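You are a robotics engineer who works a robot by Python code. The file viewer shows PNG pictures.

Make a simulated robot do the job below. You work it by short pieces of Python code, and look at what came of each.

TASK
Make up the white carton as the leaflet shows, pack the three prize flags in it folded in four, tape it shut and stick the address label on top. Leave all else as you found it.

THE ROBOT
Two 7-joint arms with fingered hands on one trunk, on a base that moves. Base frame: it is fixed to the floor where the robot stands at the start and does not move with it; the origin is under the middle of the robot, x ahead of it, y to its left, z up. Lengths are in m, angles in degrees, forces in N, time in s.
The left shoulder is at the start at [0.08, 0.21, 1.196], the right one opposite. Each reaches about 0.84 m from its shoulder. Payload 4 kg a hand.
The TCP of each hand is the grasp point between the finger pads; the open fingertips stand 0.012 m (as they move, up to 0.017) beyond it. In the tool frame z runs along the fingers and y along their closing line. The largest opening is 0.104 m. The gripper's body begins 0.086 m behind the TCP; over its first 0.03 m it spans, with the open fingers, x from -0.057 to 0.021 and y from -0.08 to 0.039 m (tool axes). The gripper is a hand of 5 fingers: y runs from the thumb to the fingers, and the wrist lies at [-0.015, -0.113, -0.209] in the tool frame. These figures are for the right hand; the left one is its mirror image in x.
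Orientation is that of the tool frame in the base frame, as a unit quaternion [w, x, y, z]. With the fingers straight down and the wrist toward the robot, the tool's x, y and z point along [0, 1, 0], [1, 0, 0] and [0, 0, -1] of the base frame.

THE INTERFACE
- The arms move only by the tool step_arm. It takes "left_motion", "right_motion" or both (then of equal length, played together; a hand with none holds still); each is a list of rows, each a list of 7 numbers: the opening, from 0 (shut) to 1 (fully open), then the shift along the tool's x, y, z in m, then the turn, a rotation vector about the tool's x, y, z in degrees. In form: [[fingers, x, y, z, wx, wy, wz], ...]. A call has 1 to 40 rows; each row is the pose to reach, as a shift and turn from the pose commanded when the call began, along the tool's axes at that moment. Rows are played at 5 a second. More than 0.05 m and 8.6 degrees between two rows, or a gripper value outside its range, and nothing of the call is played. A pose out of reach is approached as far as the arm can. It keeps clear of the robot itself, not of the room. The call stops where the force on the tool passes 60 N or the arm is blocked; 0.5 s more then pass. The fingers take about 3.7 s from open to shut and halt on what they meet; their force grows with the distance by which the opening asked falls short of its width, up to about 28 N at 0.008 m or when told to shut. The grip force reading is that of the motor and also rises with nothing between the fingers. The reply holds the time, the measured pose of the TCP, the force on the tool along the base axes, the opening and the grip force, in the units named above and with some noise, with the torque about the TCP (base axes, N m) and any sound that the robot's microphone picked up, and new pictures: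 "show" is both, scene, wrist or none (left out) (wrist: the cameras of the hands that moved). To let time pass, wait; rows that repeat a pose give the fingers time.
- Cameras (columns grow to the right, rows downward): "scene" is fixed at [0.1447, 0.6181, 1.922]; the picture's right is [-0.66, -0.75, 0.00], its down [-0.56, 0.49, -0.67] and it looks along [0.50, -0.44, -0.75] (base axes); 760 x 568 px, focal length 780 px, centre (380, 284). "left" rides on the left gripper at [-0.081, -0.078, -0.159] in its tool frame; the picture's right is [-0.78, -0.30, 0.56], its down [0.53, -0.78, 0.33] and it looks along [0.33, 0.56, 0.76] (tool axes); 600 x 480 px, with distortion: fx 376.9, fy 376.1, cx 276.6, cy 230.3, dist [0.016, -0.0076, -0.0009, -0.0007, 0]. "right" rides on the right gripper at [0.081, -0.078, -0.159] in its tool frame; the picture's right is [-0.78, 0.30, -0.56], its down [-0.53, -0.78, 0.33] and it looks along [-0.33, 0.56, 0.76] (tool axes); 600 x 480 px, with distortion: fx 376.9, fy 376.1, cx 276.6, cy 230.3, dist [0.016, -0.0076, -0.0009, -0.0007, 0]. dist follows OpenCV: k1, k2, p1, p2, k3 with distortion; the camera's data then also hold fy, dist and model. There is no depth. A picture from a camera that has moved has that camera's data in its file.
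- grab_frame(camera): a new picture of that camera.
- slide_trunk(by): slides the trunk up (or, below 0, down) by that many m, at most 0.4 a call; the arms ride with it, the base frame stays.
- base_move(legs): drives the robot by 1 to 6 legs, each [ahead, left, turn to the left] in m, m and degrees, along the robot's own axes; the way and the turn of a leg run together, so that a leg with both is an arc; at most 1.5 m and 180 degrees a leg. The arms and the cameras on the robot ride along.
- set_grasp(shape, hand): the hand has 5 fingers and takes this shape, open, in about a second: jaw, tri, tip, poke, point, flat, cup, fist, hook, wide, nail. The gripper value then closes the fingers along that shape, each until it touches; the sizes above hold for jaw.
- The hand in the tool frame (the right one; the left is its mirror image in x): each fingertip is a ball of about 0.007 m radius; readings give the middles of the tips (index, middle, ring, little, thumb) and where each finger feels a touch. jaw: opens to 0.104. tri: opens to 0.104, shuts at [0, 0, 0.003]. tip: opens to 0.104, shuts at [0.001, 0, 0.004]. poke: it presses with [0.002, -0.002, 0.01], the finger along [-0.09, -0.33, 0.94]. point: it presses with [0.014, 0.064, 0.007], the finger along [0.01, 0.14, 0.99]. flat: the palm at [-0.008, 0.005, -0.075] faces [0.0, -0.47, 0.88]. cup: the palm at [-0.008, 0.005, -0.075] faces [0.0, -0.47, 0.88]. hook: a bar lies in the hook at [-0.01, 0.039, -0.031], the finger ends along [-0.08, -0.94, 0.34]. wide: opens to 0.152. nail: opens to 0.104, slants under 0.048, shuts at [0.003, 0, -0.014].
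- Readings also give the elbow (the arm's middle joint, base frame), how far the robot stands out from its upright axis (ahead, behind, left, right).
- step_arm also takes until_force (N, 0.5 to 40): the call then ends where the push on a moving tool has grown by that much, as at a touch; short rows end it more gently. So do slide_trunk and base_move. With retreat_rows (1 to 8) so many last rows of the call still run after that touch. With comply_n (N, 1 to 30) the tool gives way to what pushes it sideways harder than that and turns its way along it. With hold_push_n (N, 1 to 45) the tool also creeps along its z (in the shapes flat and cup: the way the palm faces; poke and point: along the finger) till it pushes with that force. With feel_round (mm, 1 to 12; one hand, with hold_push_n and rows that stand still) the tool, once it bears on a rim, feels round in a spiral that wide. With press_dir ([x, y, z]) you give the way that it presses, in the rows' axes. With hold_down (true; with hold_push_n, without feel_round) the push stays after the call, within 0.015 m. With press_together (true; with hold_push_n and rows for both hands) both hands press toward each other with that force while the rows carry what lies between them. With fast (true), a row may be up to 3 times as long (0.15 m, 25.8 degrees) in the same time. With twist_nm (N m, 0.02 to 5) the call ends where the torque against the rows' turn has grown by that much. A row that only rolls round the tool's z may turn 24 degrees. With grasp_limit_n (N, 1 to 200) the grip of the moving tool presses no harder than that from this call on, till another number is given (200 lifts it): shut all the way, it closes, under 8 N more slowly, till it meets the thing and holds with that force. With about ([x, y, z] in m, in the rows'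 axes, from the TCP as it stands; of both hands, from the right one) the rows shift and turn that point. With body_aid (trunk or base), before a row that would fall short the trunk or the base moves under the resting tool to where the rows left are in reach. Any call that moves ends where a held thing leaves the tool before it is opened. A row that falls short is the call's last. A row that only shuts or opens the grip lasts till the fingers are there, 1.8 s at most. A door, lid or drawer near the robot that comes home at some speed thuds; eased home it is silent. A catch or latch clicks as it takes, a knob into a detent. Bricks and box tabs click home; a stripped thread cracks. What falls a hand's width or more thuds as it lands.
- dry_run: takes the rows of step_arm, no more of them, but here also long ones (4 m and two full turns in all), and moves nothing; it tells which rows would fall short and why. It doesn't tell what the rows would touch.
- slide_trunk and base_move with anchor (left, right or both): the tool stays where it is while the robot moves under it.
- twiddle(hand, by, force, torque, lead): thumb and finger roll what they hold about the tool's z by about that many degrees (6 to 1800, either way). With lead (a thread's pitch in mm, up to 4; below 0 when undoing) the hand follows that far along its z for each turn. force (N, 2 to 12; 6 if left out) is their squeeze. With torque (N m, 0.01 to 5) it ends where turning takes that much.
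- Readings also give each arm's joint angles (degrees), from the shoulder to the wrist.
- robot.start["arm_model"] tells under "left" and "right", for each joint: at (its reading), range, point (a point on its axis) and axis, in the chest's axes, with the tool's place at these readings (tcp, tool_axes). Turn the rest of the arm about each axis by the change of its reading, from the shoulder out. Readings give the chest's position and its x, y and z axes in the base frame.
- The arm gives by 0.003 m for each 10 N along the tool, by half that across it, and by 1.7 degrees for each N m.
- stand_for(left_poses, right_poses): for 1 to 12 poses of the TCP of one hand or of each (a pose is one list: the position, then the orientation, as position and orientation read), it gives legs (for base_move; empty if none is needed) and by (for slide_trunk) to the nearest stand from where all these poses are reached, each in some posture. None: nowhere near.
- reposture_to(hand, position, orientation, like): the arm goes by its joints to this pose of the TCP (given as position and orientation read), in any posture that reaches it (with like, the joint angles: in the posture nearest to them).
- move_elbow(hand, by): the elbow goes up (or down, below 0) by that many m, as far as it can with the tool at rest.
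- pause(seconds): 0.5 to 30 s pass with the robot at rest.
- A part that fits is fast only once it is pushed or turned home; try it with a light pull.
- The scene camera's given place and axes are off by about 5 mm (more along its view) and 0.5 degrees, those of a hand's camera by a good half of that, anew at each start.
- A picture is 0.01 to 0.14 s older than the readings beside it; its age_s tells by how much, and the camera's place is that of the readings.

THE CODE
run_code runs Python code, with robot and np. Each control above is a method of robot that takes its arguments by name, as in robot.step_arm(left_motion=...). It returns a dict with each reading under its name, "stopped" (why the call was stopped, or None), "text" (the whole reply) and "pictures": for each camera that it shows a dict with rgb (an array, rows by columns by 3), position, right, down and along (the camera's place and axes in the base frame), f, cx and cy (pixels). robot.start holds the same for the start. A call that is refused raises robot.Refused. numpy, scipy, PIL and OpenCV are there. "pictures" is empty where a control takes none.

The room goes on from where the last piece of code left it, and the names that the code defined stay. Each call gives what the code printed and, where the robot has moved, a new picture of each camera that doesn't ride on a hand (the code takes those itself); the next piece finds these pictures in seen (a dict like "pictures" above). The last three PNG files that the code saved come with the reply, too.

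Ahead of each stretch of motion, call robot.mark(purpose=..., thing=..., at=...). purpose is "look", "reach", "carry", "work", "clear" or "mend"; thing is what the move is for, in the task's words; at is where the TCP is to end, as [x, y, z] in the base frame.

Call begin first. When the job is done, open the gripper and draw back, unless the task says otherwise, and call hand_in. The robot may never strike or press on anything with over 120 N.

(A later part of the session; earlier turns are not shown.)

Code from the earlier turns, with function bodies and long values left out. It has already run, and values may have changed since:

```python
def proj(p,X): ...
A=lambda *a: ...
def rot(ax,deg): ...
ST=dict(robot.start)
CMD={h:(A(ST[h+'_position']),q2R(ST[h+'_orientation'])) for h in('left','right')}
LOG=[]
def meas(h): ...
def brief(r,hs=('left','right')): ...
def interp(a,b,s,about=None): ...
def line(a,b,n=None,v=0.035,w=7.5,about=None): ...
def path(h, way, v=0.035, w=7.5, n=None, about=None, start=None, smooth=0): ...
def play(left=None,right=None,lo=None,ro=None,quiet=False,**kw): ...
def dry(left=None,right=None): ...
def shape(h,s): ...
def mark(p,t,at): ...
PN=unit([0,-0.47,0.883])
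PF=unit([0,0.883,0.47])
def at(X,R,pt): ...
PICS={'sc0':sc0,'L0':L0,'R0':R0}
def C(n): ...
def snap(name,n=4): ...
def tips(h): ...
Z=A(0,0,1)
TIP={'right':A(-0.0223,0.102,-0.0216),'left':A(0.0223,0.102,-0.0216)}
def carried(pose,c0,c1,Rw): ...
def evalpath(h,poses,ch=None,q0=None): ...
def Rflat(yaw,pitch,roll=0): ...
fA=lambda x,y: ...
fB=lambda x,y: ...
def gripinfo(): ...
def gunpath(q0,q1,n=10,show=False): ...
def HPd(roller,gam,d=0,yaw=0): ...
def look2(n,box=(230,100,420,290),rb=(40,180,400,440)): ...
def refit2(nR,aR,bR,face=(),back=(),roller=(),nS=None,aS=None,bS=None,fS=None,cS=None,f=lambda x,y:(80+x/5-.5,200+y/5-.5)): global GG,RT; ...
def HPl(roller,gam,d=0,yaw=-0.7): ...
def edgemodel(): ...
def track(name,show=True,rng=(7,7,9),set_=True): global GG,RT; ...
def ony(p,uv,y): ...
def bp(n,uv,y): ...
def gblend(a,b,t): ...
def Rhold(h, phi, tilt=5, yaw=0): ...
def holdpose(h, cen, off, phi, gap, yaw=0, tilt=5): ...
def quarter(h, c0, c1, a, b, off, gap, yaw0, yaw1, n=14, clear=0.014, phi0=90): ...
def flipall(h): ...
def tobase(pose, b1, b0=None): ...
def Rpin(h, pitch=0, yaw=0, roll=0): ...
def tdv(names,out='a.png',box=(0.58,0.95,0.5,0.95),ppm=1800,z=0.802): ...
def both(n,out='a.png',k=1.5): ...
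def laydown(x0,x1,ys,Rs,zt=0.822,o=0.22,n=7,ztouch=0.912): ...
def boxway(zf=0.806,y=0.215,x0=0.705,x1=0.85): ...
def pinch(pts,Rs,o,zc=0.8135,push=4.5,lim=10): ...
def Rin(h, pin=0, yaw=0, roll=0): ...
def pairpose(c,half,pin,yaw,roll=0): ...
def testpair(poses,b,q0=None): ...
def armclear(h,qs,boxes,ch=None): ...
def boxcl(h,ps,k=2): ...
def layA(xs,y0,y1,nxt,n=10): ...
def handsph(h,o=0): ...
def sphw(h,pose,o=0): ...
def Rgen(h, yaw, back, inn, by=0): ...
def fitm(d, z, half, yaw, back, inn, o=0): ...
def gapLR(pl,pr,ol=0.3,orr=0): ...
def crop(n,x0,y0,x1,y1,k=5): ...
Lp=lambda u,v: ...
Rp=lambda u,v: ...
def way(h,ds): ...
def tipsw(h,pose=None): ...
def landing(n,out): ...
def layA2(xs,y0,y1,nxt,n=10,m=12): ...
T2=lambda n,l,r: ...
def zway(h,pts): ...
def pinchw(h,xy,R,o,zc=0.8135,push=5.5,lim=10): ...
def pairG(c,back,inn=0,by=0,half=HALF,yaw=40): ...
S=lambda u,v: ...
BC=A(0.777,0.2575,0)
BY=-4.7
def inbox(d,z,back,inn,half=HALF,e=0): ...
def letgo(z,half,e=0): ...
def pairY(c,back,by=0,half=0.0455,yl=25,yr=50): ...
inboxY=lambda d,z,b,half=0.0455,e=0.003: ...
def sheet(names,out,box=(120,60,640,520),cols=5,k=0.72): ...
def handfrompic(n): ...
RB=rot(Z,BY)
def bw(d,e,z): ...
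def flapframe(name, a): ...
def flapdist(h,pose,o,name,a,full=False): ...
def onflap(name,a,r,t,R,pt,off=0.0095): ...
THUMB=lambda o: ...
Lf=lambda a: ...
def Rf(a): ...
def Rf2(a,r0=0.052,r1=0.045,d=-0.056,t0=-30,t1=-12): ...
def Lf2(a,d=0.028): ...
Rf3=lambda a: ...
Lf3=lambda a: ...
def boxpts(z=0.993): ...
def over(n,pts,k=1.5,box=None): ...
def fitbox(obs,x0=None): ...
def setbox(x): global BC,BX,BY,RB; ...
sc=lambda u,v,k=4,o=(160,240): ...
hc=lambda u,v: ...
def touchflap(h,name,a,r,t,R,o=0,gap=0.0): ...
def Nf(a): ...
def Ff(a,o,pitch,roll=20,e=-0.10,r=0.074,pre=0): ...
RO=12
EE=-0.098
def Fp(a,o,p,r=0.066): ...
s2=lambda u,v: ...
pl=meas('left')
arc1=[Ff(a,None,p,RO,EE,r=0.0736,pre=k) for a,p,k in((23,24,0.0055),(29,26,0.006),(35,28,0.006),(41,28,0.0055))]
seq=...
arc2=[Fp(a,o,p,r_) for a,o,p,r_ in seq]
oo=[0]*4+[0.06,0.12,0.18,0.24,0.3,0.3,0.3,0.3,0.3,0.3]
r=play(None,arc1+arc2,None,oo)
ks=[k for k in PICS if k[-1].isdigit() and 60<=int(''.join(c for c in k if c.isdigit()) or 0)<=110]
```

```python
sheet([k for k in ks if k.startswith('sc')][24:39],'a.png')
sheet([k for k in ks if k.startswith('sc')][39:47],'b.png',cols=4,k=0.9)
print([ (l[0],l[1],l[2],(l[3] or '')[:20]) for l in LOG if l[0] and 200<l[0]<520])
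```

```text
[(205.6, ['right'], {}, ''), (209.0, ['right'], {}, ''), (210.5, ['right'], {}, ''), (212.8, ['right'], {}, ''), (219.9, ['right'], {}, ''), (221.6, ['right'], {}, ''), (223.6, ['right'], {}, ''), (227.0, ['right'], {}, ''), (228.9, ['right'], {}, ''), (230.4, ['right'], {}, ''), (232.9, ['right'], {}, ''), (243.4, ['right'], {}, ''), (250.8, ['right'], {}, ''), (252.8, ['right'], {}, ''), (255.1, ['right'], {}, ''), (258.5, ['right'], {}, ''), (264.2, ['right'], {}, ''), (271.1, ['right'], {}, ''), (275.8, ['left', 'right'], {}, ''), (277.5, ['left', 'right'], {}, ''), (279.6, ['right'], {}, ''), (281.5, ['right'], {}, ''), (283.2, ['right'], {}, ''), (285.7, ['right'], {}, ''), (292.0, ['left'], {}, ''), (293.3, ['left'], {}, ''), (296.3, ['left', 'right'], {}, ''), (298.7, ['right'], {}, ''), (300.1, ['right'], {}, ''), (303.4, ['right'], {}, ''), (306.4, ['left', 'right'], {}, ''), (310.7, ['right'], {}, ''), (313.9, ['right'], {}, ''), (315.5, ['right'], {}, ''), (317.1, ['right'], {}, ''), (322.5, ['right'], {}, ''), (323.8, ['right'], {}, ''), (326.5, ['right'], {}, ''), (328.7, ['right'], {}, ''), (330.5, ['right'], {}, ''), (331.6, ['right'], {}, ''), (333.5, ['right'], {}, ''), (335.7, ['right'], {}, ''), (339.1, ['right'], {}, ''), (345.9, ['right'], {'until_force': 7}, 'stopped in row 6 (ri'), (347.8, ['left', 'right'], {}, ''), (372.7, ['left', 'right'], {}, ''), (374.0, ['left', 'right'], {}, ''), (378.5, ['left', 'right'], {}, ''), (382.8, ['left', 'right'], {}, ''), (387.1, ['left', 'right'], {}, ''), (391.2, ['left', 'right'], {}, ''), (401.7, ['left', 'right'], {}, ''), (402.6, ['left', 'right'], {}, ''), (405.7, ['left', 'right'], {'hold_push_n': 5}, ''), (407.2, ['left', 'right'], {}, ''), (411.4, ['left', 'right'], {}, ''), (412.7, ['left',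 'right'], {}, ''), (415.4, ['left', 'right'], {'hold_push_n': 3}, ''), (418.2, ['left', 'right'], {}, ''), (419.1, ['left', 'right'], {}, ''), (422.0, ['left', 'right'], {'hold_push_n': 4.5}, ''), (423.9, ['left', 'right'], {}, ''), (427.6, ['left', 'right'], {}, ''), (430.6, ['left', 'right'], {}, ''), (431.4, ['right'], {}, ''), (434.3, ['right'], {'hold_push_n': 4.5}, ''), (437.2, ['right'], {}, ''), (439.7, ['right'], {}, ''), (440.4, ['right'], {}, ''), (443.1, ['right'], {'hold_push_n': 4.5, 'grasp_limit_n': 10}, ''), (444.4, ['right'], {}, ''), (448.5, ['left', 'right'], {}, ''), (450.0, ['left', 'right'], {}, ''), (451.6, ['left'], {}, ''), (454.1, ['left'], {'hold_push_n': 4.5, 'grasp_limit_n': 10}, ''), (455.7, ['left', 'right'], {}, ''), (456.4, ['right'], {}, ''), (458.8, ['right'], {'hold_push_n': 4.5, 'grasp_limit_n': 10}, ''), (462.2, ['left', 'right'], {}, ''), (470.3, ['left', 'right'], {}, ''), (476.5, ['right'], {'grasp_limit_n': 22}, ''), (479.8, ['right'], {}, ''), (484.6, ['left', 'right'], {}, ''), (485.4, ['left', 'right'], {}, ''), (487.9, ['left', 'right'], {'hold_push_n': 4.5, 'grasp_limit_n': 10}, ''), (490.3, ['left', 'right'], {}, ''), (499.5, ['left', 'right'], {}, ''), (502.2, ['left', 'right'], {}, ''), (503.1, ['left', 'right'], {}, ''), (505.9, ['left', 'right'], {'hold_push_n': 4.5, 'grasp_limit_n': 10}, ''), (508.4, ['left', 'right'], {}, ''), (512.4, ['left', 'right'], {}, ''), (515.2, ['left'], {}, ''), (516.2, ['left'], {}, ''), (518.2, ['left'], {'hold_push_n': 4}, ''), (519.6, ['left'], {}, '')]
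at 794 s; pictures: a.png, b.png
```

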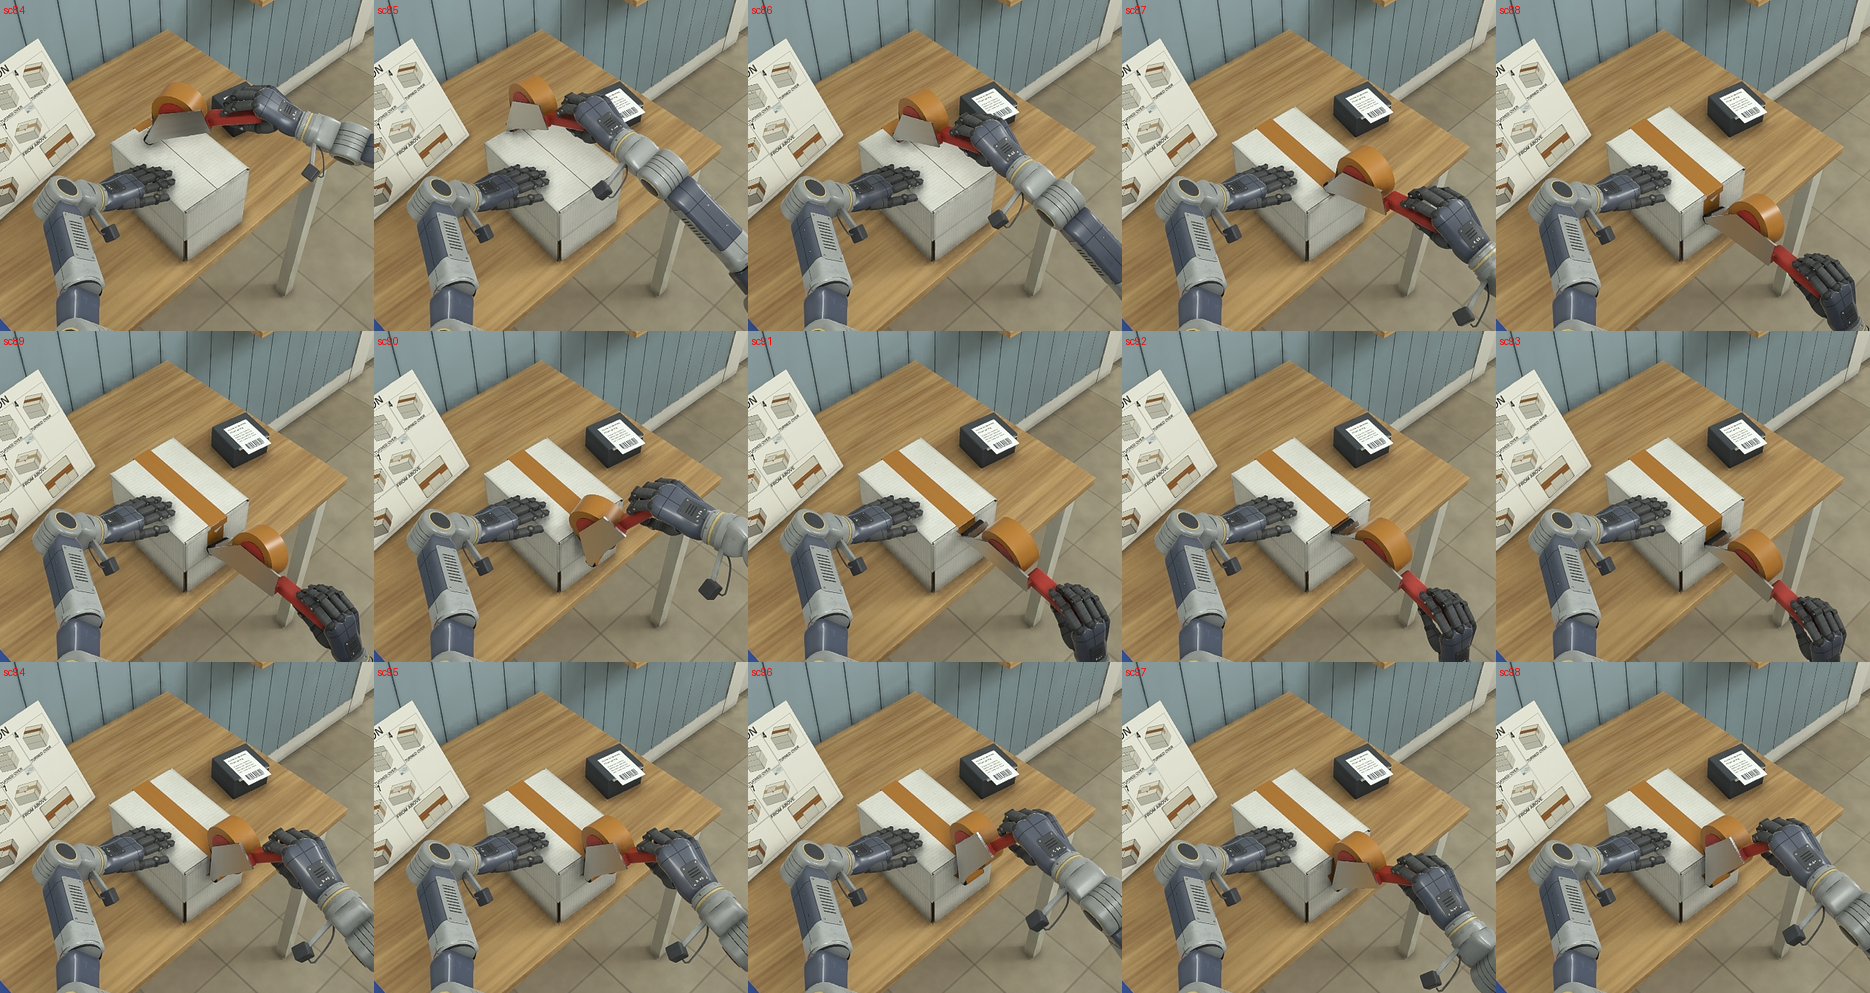

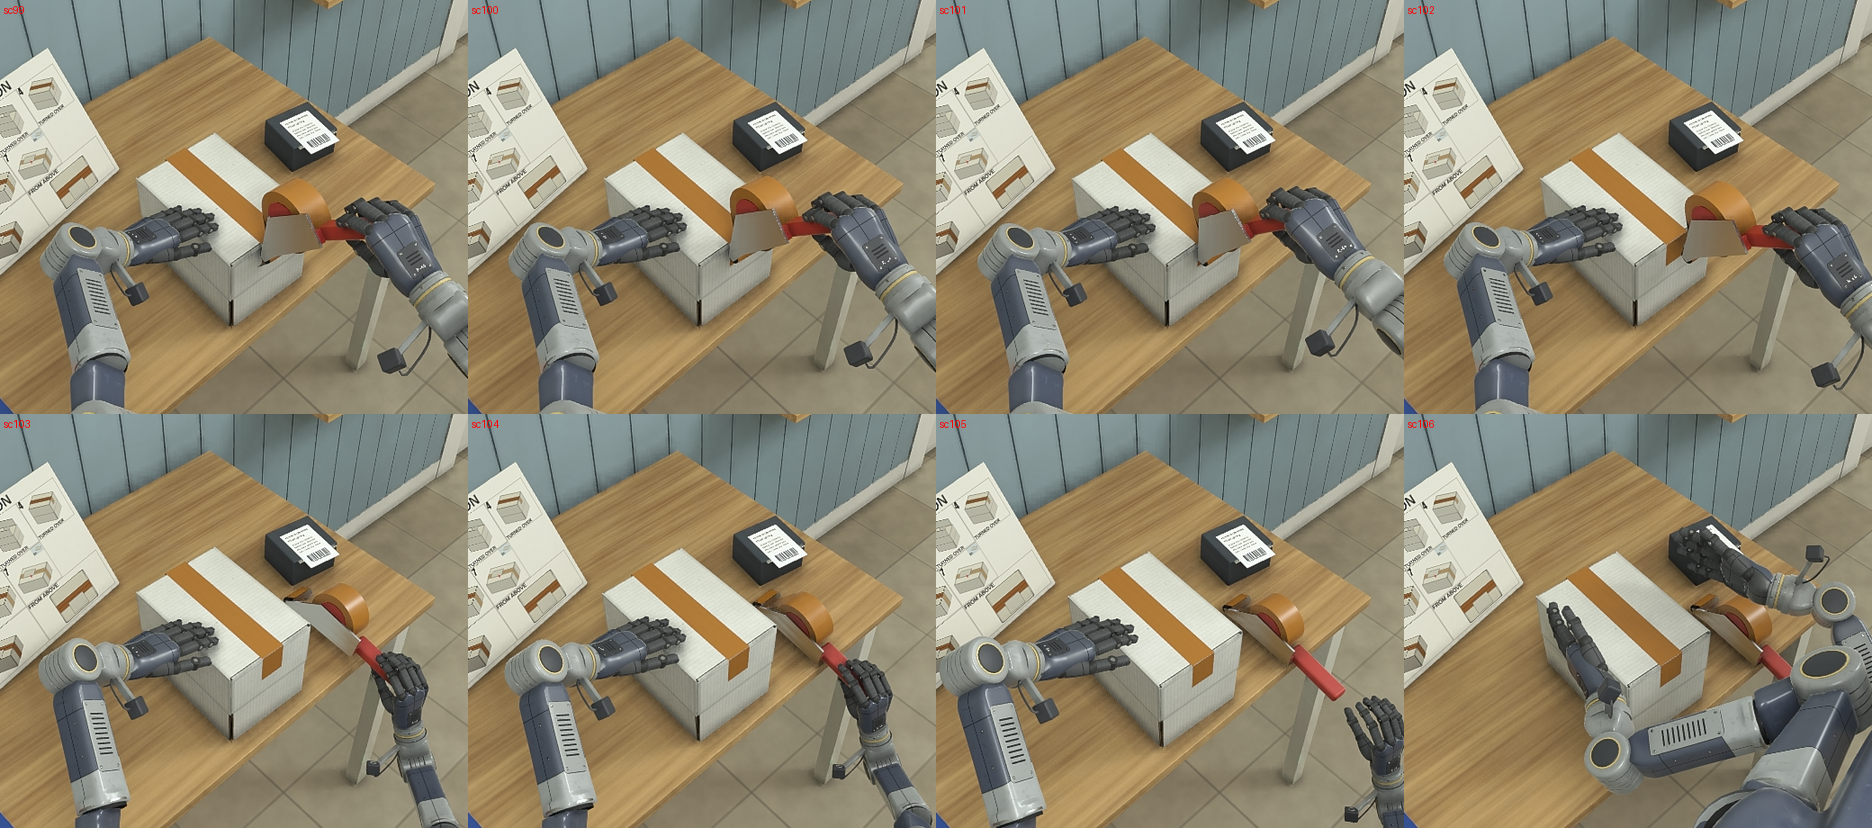

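```python
x=fitbox([('sc211',s2(770,322),(-0.09,-0.13,0.995)),('sc211',s2(358,783),(-0.09,0.13,0.995)),('sc211',s2(387,918),(-0.09,0.13,0.904)),('sc211',s2(793,612),(-0.0915,-0.131,0.8)),('sc211',s2(197,793),(0,0.13,0.91))])
setbox(x)
TIPL=A(0.0223,0.102,-0.0216);print(TIP if 'TIP' in globals() else None)
cl=CMD['left'];cr=CMD['right']
BC1=A(0.786,0.088,0)
RFL=Rflat(-78,1)
lw=at((0.775,0.27,1.045),Rflat(-78,12),TIPL)
l1=(cl[0]+A(-0.002,0,0.075),cl[1]);l2=(cl[0]+A(-0.005,0.03,0.125),interp(cl,lw,0.3)[1])
EN=-0.075
H,dv,n,ax,hl=flapframe('N',0);gN=(H+dv*0.072+ax*EN,Rpin('right',0,BY,10))
r1=(cr[0]+A(0,-0.004,0.07),cr[1]);r2=(cr[0]+A(-0.03,-0.012,0.11),interp(cr,gN,0.5)[1]);r3=(gN[0]+A(0,0,0.05),gN[1])
pL=path('left',[l1,l2,lw],smooth=0.6,n=10);pR=path('right',[r1,r2,r3,gN],smooth=0.6,n=10)
for a,b in zip(pL,pR): print(a[0],b[0],gapLR(a,b,1,0.3),flapdist('left',a,1,'N',0),flapdist('left',a,1,'F',53),flapdist('right',b,0.3,'N',0),flapdist('right',b,0.3,'F',53))
dy=90-BY;turn=[carried(gN,BC,BC+(BC1-BC)*s,rot(Z,dy*s)) for s in np.linspace(0,1,13)[1:]]
dry(pL,pR);dry(None,pR+turn)
mm,ee,els,qs=evalpath('right',pR+turn);print(mm,qs.round()[::3],els[::3]);print(turn[-1][0])
mm,ee,els,qs=evalpath('left',pL+line(lw,at((0.78,0.05,0.914),RFL,TIPL)));print(mm,qs.round()[::3],els[::3])
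```

```text
[ 0.8279  0.2649 15.451 ] [ 3.3 -2.5 -1.7  1.3 -1.2  1.1 -0.3 -2.3 -0.1  1.6]
{'right': array([-0.0223,  0.102 , -0.0216]), 'left': array([ 0.0223,  0.102 , -0.0216])}
[0.7973 0.256  0.9355] [0.8724 0.1756 0.9433] 0.012 0.016 0.018 0.048 -0.007
[0.7967 0.256  0.958 ] [0.8724 0.1743 0.9672] 0.013 0.016 0.021 0.052 0.004
[0.7961 0.2573 0.9804] [0.8684 0.1722 0.9905] 0.017 0.018 0.027 0.055 0.02
[0.7951 0.2644 1.0016] [0.8563 0.1687 1.0108] 0.029 0.025 0.04 0.052 0.036
[0.7939 0.2757 1.0209] [0.8382 0.166  1.0257] 0.031 0.036 0.055 0.046 0.054
[0.7867 0.2923 1.0318] [0.8147 0.1662 1.0286] 0.04 0.045 0.064 0.031 0.065
[0.7736 0.3088 1.0243] [0.7908 0.1673 1.0279] 0.057 0.038 0.063 0.022 0.079
[0.7604 0.3243 1.0149] [0.7679 0.1683 1.0229] 0.072 0.029 0.064 0.023 0.093
[0.7472 0.3399 1.0055] [0.7611 0.1686 1.0009] 0.09 0.019 0.071 0.01 0.085
[0.734  0.3554 0.9961] [0.7611 0.1686 0.977 ] 0.11 0.01 0.07 0.01 0.074
every row is in reach
left fingertips at the last pose, as now bent (base frame): [[0.74, 0.297, 1.011], [0.757, 0.299, 1.011], [0.772, 0.303, 1.015], [0.786, 0.315, 1.032], [0.722, 0.408, 0.98]]
right fingertips at the last pose, as now bent (base frame): [[0.779, 0.181, 0.974], [0.785, 0.165, 0.971], [0.789, 0.149, 0.972], [0.795, 0.133, 0.982], [0.736, 0.163, 0.974]]
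every row is in reach
right fingertips at the last pose, as now bent (base frame): [[0.853, 0.02, 0.974], [0.869, 0.021, 0.971], [0.886, 0.021, 0.972], [0.903, 0.023, 0.981], [0.859, -0.026, 0.974]]
13.628093114734313 [[  13.   40.  -38.   81.   31.  -75.   11.]
 [  13.   45.  -36.   89.   33.  -86.   15.]
 [  18.   41.  -41.  106.   31.  -95.   22.]
 [  24.   29.  -49.  111.   25.  -89.   20.]
 [  33.   36.  -43.   99.   47.  -89.   -9.]
 [  34.   47.  -42.   81.   64.  -92.  -34.]
 [  32.   60.  -47.   58.   79.  -96.  -58.]
 [  24.   74.  -57.   31.   91. -101.  -85.]] [[ 0.5385 -0.0307  1.012 ]
 [ 0.5583 -0.0382  1.0296]
 [ 0.5351 -0.0475  1.0149]
 [ 0.481  -0.0446  0.9843]
 [ 0.4917 -0.0763  1.0008]
 [ 0.5239 -0.107   1.0366]
 [ 0.5648 -0.1285  1.0922]
 [ 0.6122 -0.1157  1.1582]]
[ 0.861 -0.002  0.977]
31.93016781469734 [[ 31.  57. -70.  79.  82. -77. -53.]
 [ 32.  62. -65.  84.  86. -82. -46.]
 [ 46.  56. -63.  96.  87. -82. -43.]
 [ 67.  40. -68. 106.  84. -83. -49.]
 [ 60.  30. -75. 102.  74. -70. -51.]
 [ 48.  24. -76.  91.  71. -54. -56.]] [[0.6177 0.5791 1.0801]
 [0.6277 0.5907 1.1033]
 [0.5757 0.6279 1.0756]
 [0.4756 0.6292 1.0176]
 [0.4705 0.5845 0.9886]
 [0.4782 0.5482 0.9754]]
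at 796 s; pictures: scene
```

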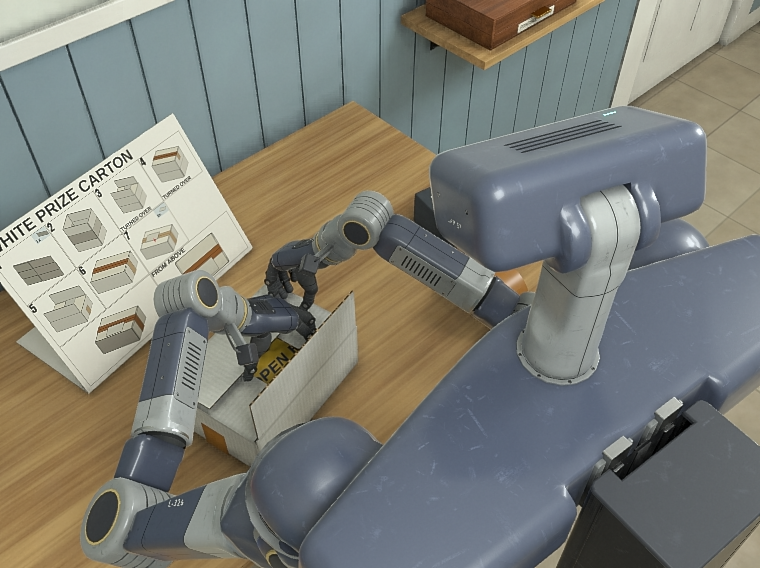

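```python
lw=at((0.785,0.275,1.07),Rflat(-78,12),TIPL)
l2=(cl[0]+A(-0.005,0.03,0.125),interp(cl,lw,0.3)[1])
gN=(H+dv*0.072+ax*EN,Rpin('right',0,BY,0))
r2=(cr[0]+A(-0.03,-0.014,0.11),interp(cr,gN,0.5)[1]);r3=(gN[0]+A(0,0,0.05),gN[1])
pL=path('left',[l1,l2,lw],smooth=0.6,n=10);pR=path('right',[r1,r2,r3,gN],smooth=0.6,n=10)
print([float(gapLR(a,b,1,0.3)) for a,b in zip(pL,pR)],[float(flapdist('left',a,1,'N',0)) for a in pL])
turn=[carried(gN,BC,BC+(BC1-BC)*s,rot(Z,dy*s)) for s in np.linspace(0,1,13)[1:]]
mm,ee,els,qs=evalpath('right',pR+turn);print(mm,qs.round()[::3],els[::3])
if min(gapLR(a,b,1,0.3) for a,b in zip(pL,pR))>0.005:
    mark('reach','standing long flap of the white carton',gN[0])
    r=play(pL,pR,1.0,0.3)
    snap('R212');snap('L212');both(212)
    snap('sc212');over('sc212',np.vstack([boxpts(),boxpts(0.903),boxpts(0.8)]),4,(160,210,420,480)).save('b.png')
```

```text
[0.012, 0.013, 0.017, 0.028, 0.028, 0.032, 0.049, 0.065, 0.084, 0.103] [0.016, 0.016, 0.017, 0.025, 0.034, 0.046, 0.047, 0.044, 0.04, 0.037]
15.530720290398264 [[ 13.  40. -38.  81.  31. -75.  11.]
 [ 13.  46. -37.  90.  31. -87.  16.]
 [ 17.  44. -46. 106.  26. -97.  24.]
 [ 24.  35. -59. 111.  18. -92.  26.]
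 [ 37.  38. -54. 104.  40. -86.  -5.]
 [ 39.  46. -49.  89.  60. -87. -33.]
 [ 36.  56. -47.  70.  73. -92. -59.]
 [ 31.  67. -52.  48.  85. -97. -84.]] [[ 0.5385 -0.0307  1.012 ]
 [ 0.5608 -0.0379  1.0316]
 [ 0.5491 -0.0507  1.0265]
 [ 0.5062 -0.0604  1.0017]
 [ 0.4916 -0.0944  1.0096]
 [ 0.5082 -0.1193  1.0344]
 [ 0.5421 -0.1326  1.0716]
 [ 0.5822 -0.1359  1.1256]]
t 798.9 stopped: None
  l P [0.7439 0.3586 1.0229] err [-0.1 -1.8  1.8] 0.5deg F [0.7, -3.2, 0.3] T [0.45, -0.09, 0.03] open 0.0966 gf 0.0 q [64, 44, -63, 105, 87, -84, -46]
  r P [0.7598 0.1691 0.9771] err [-1.3  0.5  0.1] 0.4deg F [-1.0, 0.6, 2.2] T [-0.32, 0.27, 0.1] open 0.031 gf 0.1 q [17, 30, -49, 111, 14, -94, 21]
  | left joints allow a turn about the tool's z of: [160.0, -110.0]
  | right joints allow a turn about the tool's z of: [40.0, -210.0]
  | stops so far: 1, the hardest at 62 N
at 800 s; pictures: scene, a.png, b.png
```

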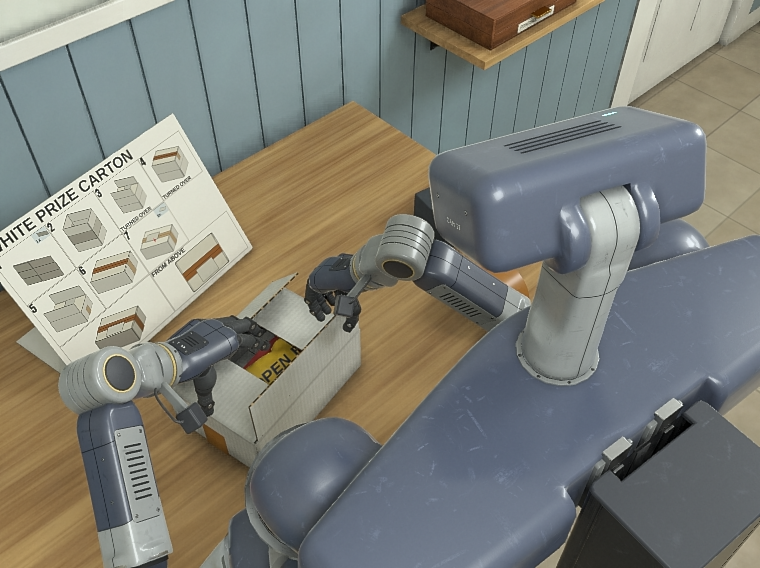

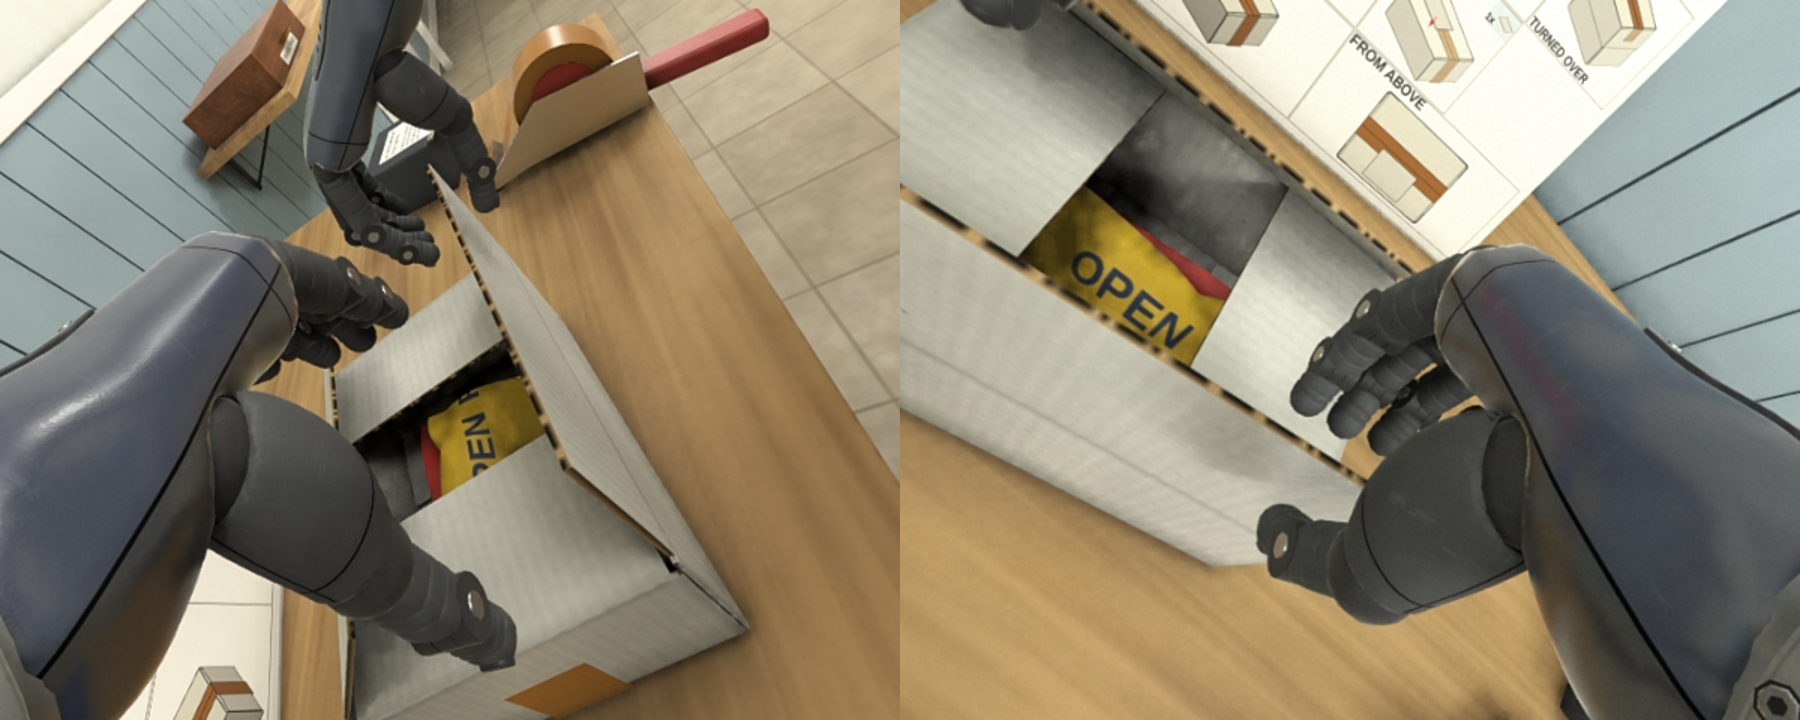

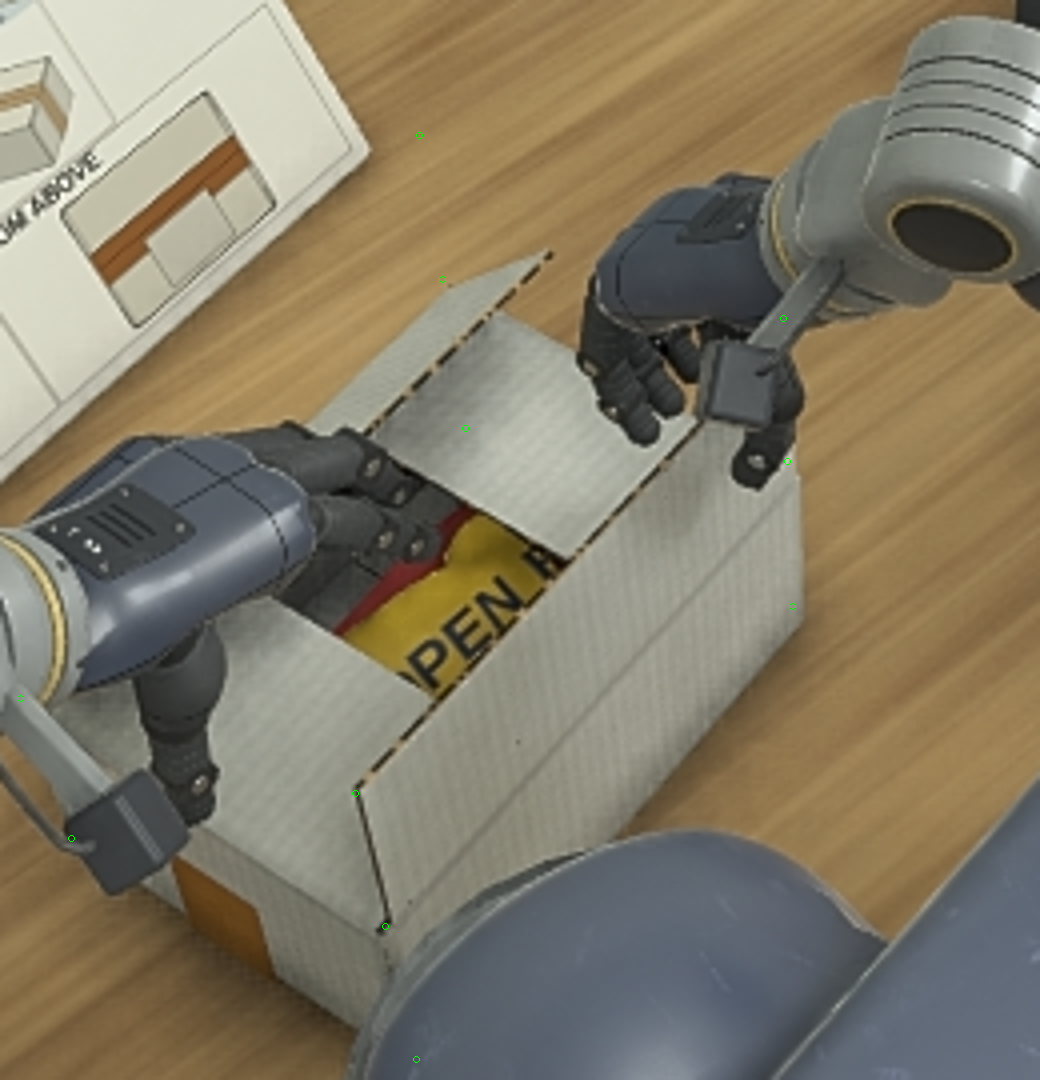

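```python
shape('left','flat')
r=play(None,[gN],None,0.0)
mark('carry','white carton',turn[-1][0])
r=play(None,turn,None,0.0)
setbox([BC1[0],BC1[1],90])
snap('R213');snap('L213');both(213)
snap('sc213');over('sc213',np.vstack([boxpts(),boxpts(0.903),boxpts(0.8)]),4,(240,160,500,430)).save('b.png')
```

```text
left flat [[-0.0114, 0.092, -0.0198], [0.0099, 0.1046, -0.0167], [0.032, 0.0921, -0.0177], [0.0521, 0.0715, -0.0288], [-0.0485, 0.0511, -0.0449]] None
t 804.7 stopped: None
  r P [0.7598 0.169  0.9772] err [-1.3  0.4  0.2] 0.5deg F [0.2, 1.2, 0.7] T [-0.24, 0.34, 0.1] open 0.0 gf 28.7 q [17, 30, -49, 111, 14, -94, 21]
  | left_mean force: [0.75, -3.35, 0.63]
  | right_mean force: [0.1, 0.85, 1.06]
  | right_touch: [[0.0056, 0.0009, 0.0043], [-0.0108, -0.0012, 0.0033], [-0.0287, -0.0029, 0.0001], -, [-0.0007, -0.0029, 0.0019]]
  | right joints allow a turn about the tool's z of: [40.0, -210.0]
  | stops so far: 1, the hardest at 62 N
t 807.7 stopped: None
  r P [ 0.8593 -0.0026  0.9775] err [-1.7 -0.6  0.5] 0.5deg F [-1.8, -0.4, -0.7] T [-0.19, -0.2, -0.13] open 0.0 gf 28.0 q [27, 63, -38, 49, 73, -102, -83]
  | right_touch: [[0.0061, 0.0019, 0.004], [-0.0098, -0.0025, 0.0027], [-0.026, -0.0059, 0.0008], -, [0.0005, -0.0035, 0.0025]]
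  | right joints allow a turn about the tool's z of: [160.0, -40.0]
  | stops so far: 1, the hardest at 62 N
at 808 s; pictures: scene, a.png, b.png
```

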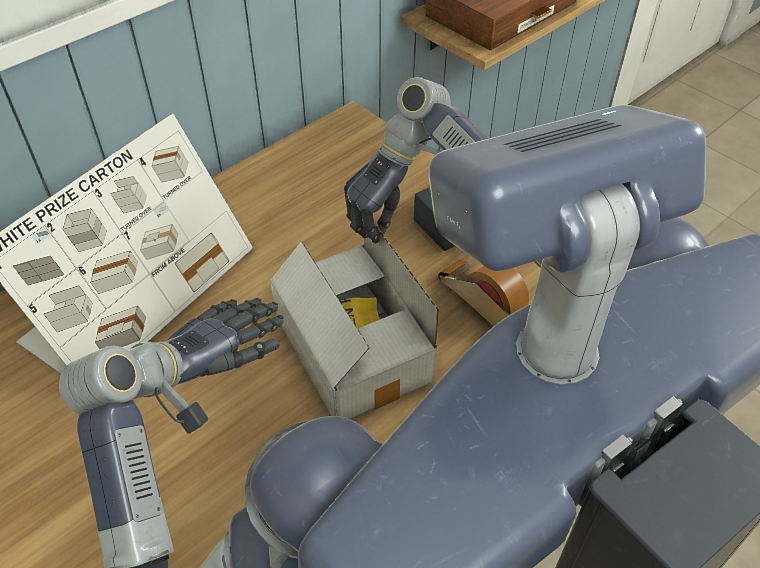

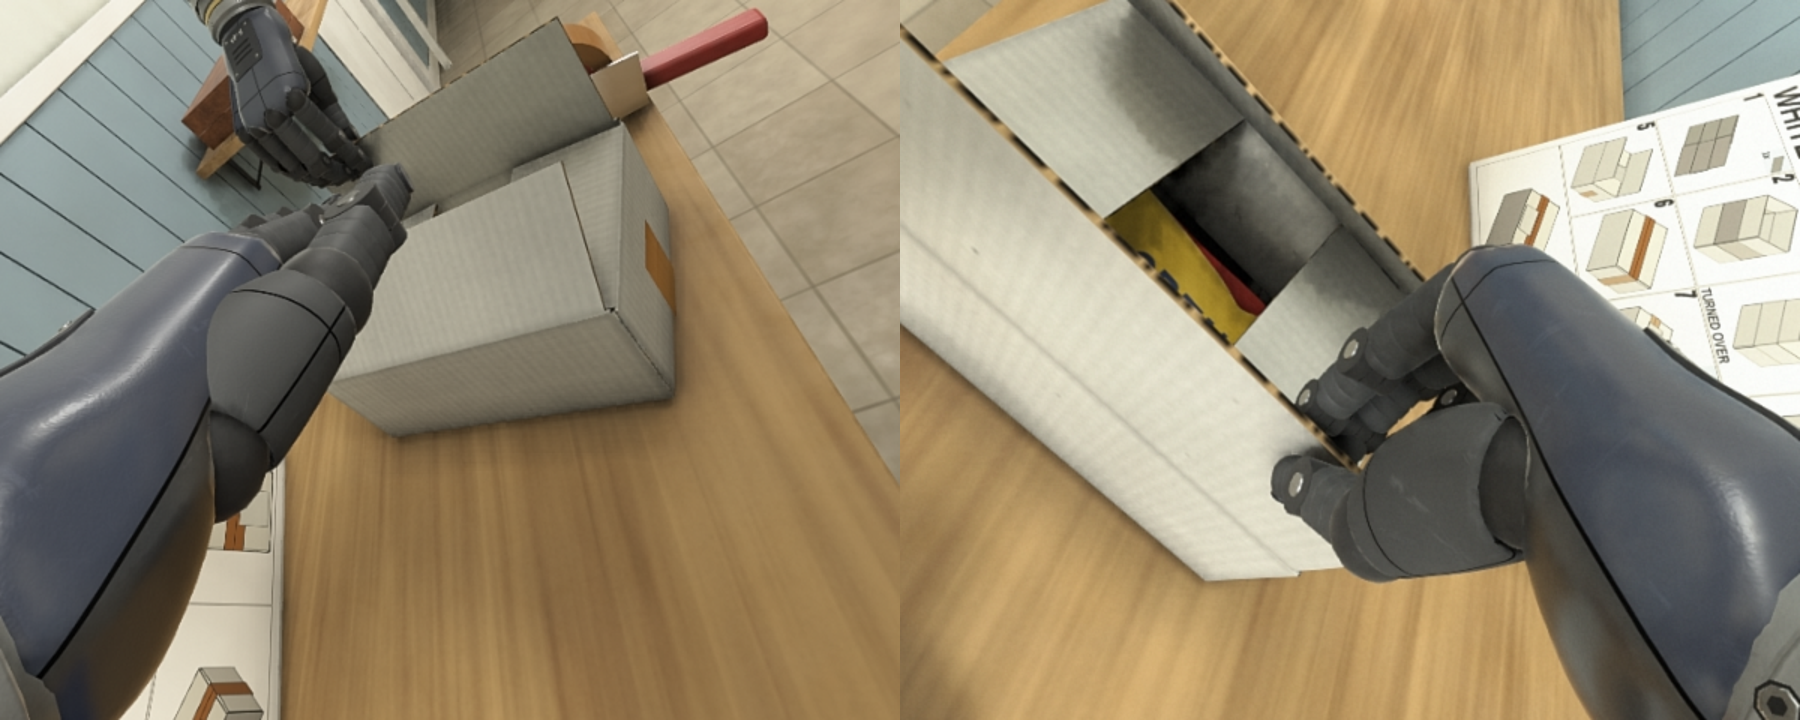

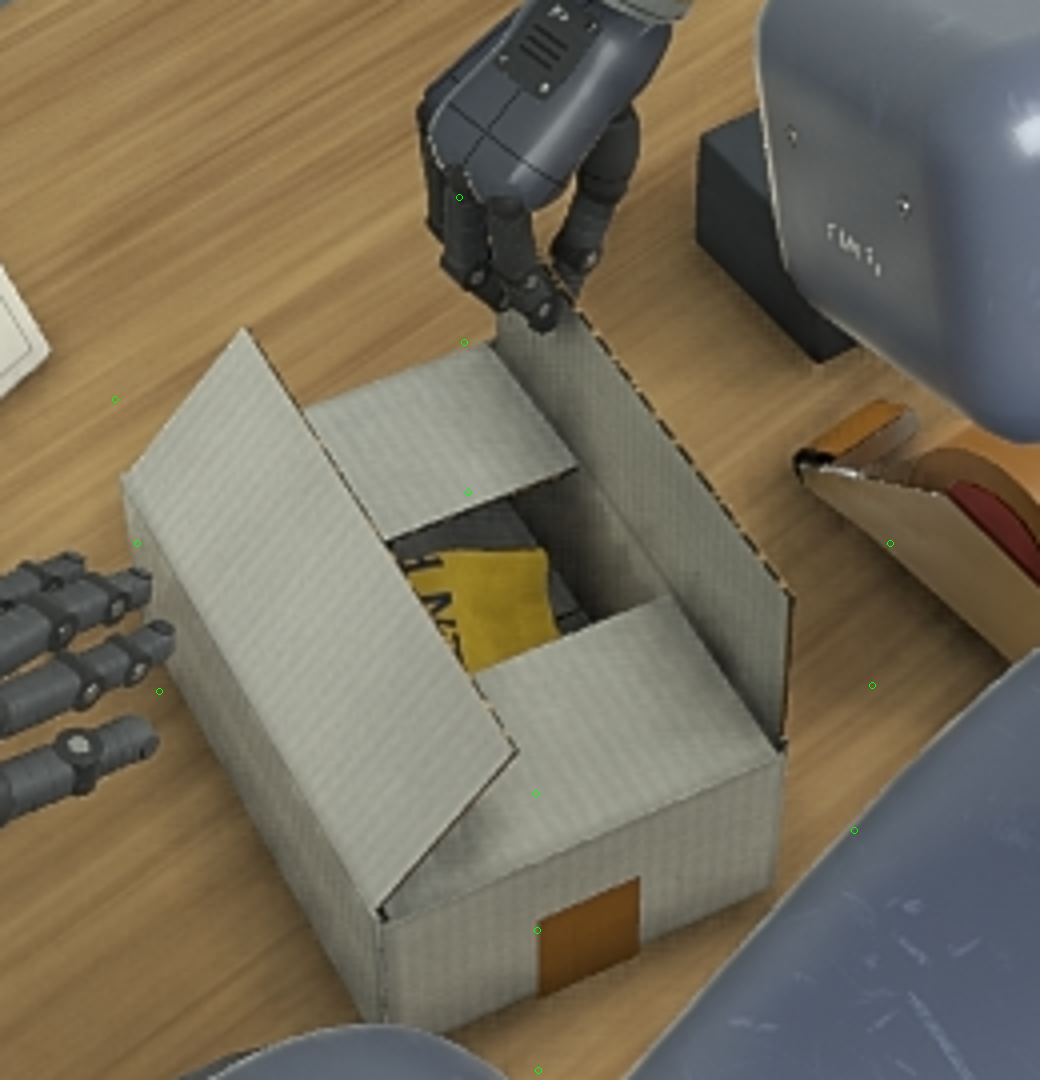

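```python
s3=lambda u,v:sc(u,v,4,(240,160))
x=fitbox([('sc213',s3(383,915),(0.09,0.13,0.904)),('sc213',s3(783,748),(-0.09,0.13,0.904)),('sc213',s3(122,482),(0.0915,-0.131,0.904)),('sc213',s3(775,885),(-0.0915,0.131,0.8)),('L213',hc(675,397),(0.0915,0.131,0.8)),('L213',hc(400,436),(0.0915,-0.131,0.8)),('L213',hc(611,311),(0.09,0.13,0.904)),('R213',hc(1204,580),(-0.0915,-0.131,0.8)),('R213',hc(1298,574),(-0.0915,-0.131,0.903))],[0.8,0.11,75])
setbox(x)
for nm,uv in(('F',(517,750)),('N',(793,597))):
    print(nm,[(a,np.round((proj(C('sc213'),(lambda f:(f[0]+f[1]*0.09+f[3]*0.13)[None])(flapframe(nm,a)))[0]-A(240,160)+.5)*4)) for a in ((46,50,54) if nm=='F' else (-4,0,4))],uv)
print((meas('right')[0]-BC)@RB)
```

```text
[ 0.8044  0.1026 76.2197] [-0.5  0.3  0.  -1.3  0.7 -4.3 -0.6  2.5  2.9 -0.1 -3.4 -0.3  1.7 -1.5  1.  -0.3  0.6 -0. ]
F [(46, array([529., 756.])), (50, array([539., 759.])), (54, array([548., 763.]))] (517, 750)
N [(-4, array([810., 597.])), (0, array([796., 602.])), (4, array([782., 608.]))] (793, 597)
[-0.0891 -0.0784  0.9775]
at 808 s; pictures: none, as the robot has not moved
```

```python
MIDL=A(0.0099,0.1046,-0.0167)
def LF(a,off=0.0085,r=0.066,e=0.02,pitch=None,yaw=-86):
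    return onflap('F',a,r,e,Rflat(yaw,np.interp(a,[45,90],[14,8]) if pitch is None else pitch),MIDL,off)
apL=path('left',[LF(45,0.035),LF(45,0.011)],smooth=0.5,v=0.035)
prL=[LF(a) for a in(52,62,72,81,88)]+[LF(90,0.0055)]
pv=meas('right')[0].copy();pv[2]=0
sqL=[carried(prL[-1],pv,pv,rot(Z,a)) for a in(3.5,7,10.5,14)]
sqL=[(p[0]+p[1]@MIDL-Rflat(y,8)@MIDL,Rflat(y,8)) for p,y in zip(sqL,(-84,-82,-80,-78))]
for p in apL+prL+sqL: print(p[0]+p[1]@MIDL)
mm,ee,els,qs=evalpath('left',apL+prL+sqL);print(mm,qs.round()[::3],els[::3])
dry(apL+prL+sqL)
```

```text
[0.7802 0.2461 1.0449]
[0.7867 0.2236 1.0238]
[0.7932 0.2012 1.0027]
[0.7988 0.1789 0.9814]
[0.7971 0.157  0.9594]
[0.7953 0.1494 0.9523]
[0.7935 0.1421 0.9435]
[0.7921 0.1364 0.9335]
[0.7912 0.1328 0.9237]
[0.7908 0.131  0.9158]
[0.7907 0.1307 0.9105]
[0.7827 0.1263 0.9105]
[0.7749 0.1213 0.9105]
[0.7675 0.116  0.9105]
[0.7605 0.1101 0.9105]
33.67605716164459 [[ 60.  44. -65. 102.  85. -81. -48.]
 [ 45.  44. -68.  88.  82. -73. -55.]
 [ 41.  39. -70.  84.  80. -66. -60.]
 [ 41.  34. -70.  78.  82. -62. -68.]
 [ 46.  28. -73.  85.  75. -59. -63.]] [[0.5056 0.6294 1.0295]
 [0.5453 0.5987 1.0289]
 [0.5396 0.577  1.0129]
 [0.5253 0.5637 0.9991]
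 [0.4936 0.5558 0.9831]]
every row is in reach
left fingertips at the last pose, as now bent (base frame): [[0.738, 0.115, 0.913], [0.761, 0.107, 0.916], [0.782, 0.121, 0.918], [0.798, 0.151, 0.921], [0.699, 0.152, 0.925]]
at 808 s; pictures: scene
```

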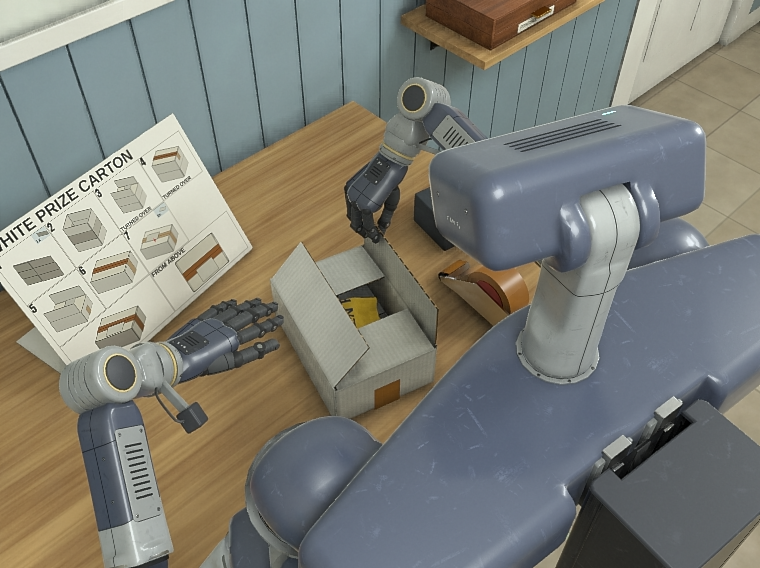

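```python
print(ST['left_fingertips'],PN,PF);FT=A(ST['left_fingertips']);print(FT@PN,FT@PF)
print(sqL[-1][0]+FT@sqL[-1][1].T)
```

```text
[[-0.0109, 0.0936, -0.0205], [0.011, 0.1061, -0.0197], [0.0331, 0.098, -0.0242], [0.055, 0.0756, -0.0362], [-0.041, 0.0562, -0.0468]] [ 0.     -0.4699  0.8827] [0.     0.8827 0.4699]
[-0.0621 -0.0672 -0.0674 -0.0675 -0.0677] [0.073  0.0844 0.0751 0.0497 0.0276]
[[0.7377 0.1172 0.9103]
 [0.7616 0.11   0.9138]
 [0.7813 0.1235 0.9153]
 [0.7975 0.1527 0.9189]
 [0.6991 0.1541 0.9222]]
at 808 s; pictures: none, as the robot has not moved
```

```python
MIDL=A(0.011,0.1061,-0.0197)
apL=path('left',[LF(45,0.035),LF(45,0.011)],smooth=0.5,v=0.035)
prL=[LF(a) for a in(52,62,72,81,88)]+[LF(90,0.007)]
sqL=[carried(prL[-1],pv,pv,rot(Z,a)) for a in(3.5,7,10.5,14.3)]
sqL=[(p[0]+p[1]@MIDL-Rflat(y,8)@MIDL,Rflat(y,8)) for p,y in zip(sqL,(-84,-82,-80,-78))]
mark('work','left long flap of the white carton',sqL[-1][0])
r=play(apL+prL+sqL,None,1.0,None);brief(r,['right'])
snap('R214');snap('L214');both(214)
snap('sc214')
setbox([0.781,0.0865,90])
over('sc214',np.vstack([boxpts(),boxpts(0.903),boxpts(0.8)]),4,(240,160,500,430)).save('b.png')
```

```text
t 811.4 stopped: None
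  l P [0.7307 0.1939 0.8605] err [ 0.9 -4.3  3.3] 0.9deg F [1.4, -1.3, 2.7] T [-0.29, -0.12, 0.26] open 0.0 gf 0.0 q [51, 20, -78, 91, 65, -57, -57]
  | left_touch: [[-0.012, 0.0953, -0.02], [0.0107, 0.1057, -0.015], -, -, -]
  | right_touch: [[0.007, 0.0009, 0.0038], [-0.0103, -0.0015, 0.0036], [-0.0272, -0.0038, 0.0013], -, [-0.0003, -0.0043, 0.0022]]
  | left joints allow a turn about the tool's z of: [170.0, -180.0]
  | stops so far: 1, the hardest at 62 N
t 811.4 stopped: None
  r P [ 0.8589 -0.0032  0.9772] err [-2.1 -1.2  0.2] 0.5deg F [-3.3, -0.3, 1.5] T [-0.34, -0.18, 0.0] open 0.0 gf 28.3 q [27, 63, -38, 48, 73, -102, -83]
  | left_touch: [[-0.012, 0.0953, -0.02], [0.0107, 0.1057, -0.015], -, -, -]
  | right_touch: [[0.007, 0.0009, 0.0038], [-0.0103, -0.0015, 0.0036], [-0.0272, -0.0038, 0.0013], -, [-0.0003, -0.0043, 0.0022]]
  | left joints allow a turn about the tool's z of: [170.0, -180.0]
  | stops so far: 1, the hardest at 62 N
at 811 s; pictures: scene, a.png, b.png
```

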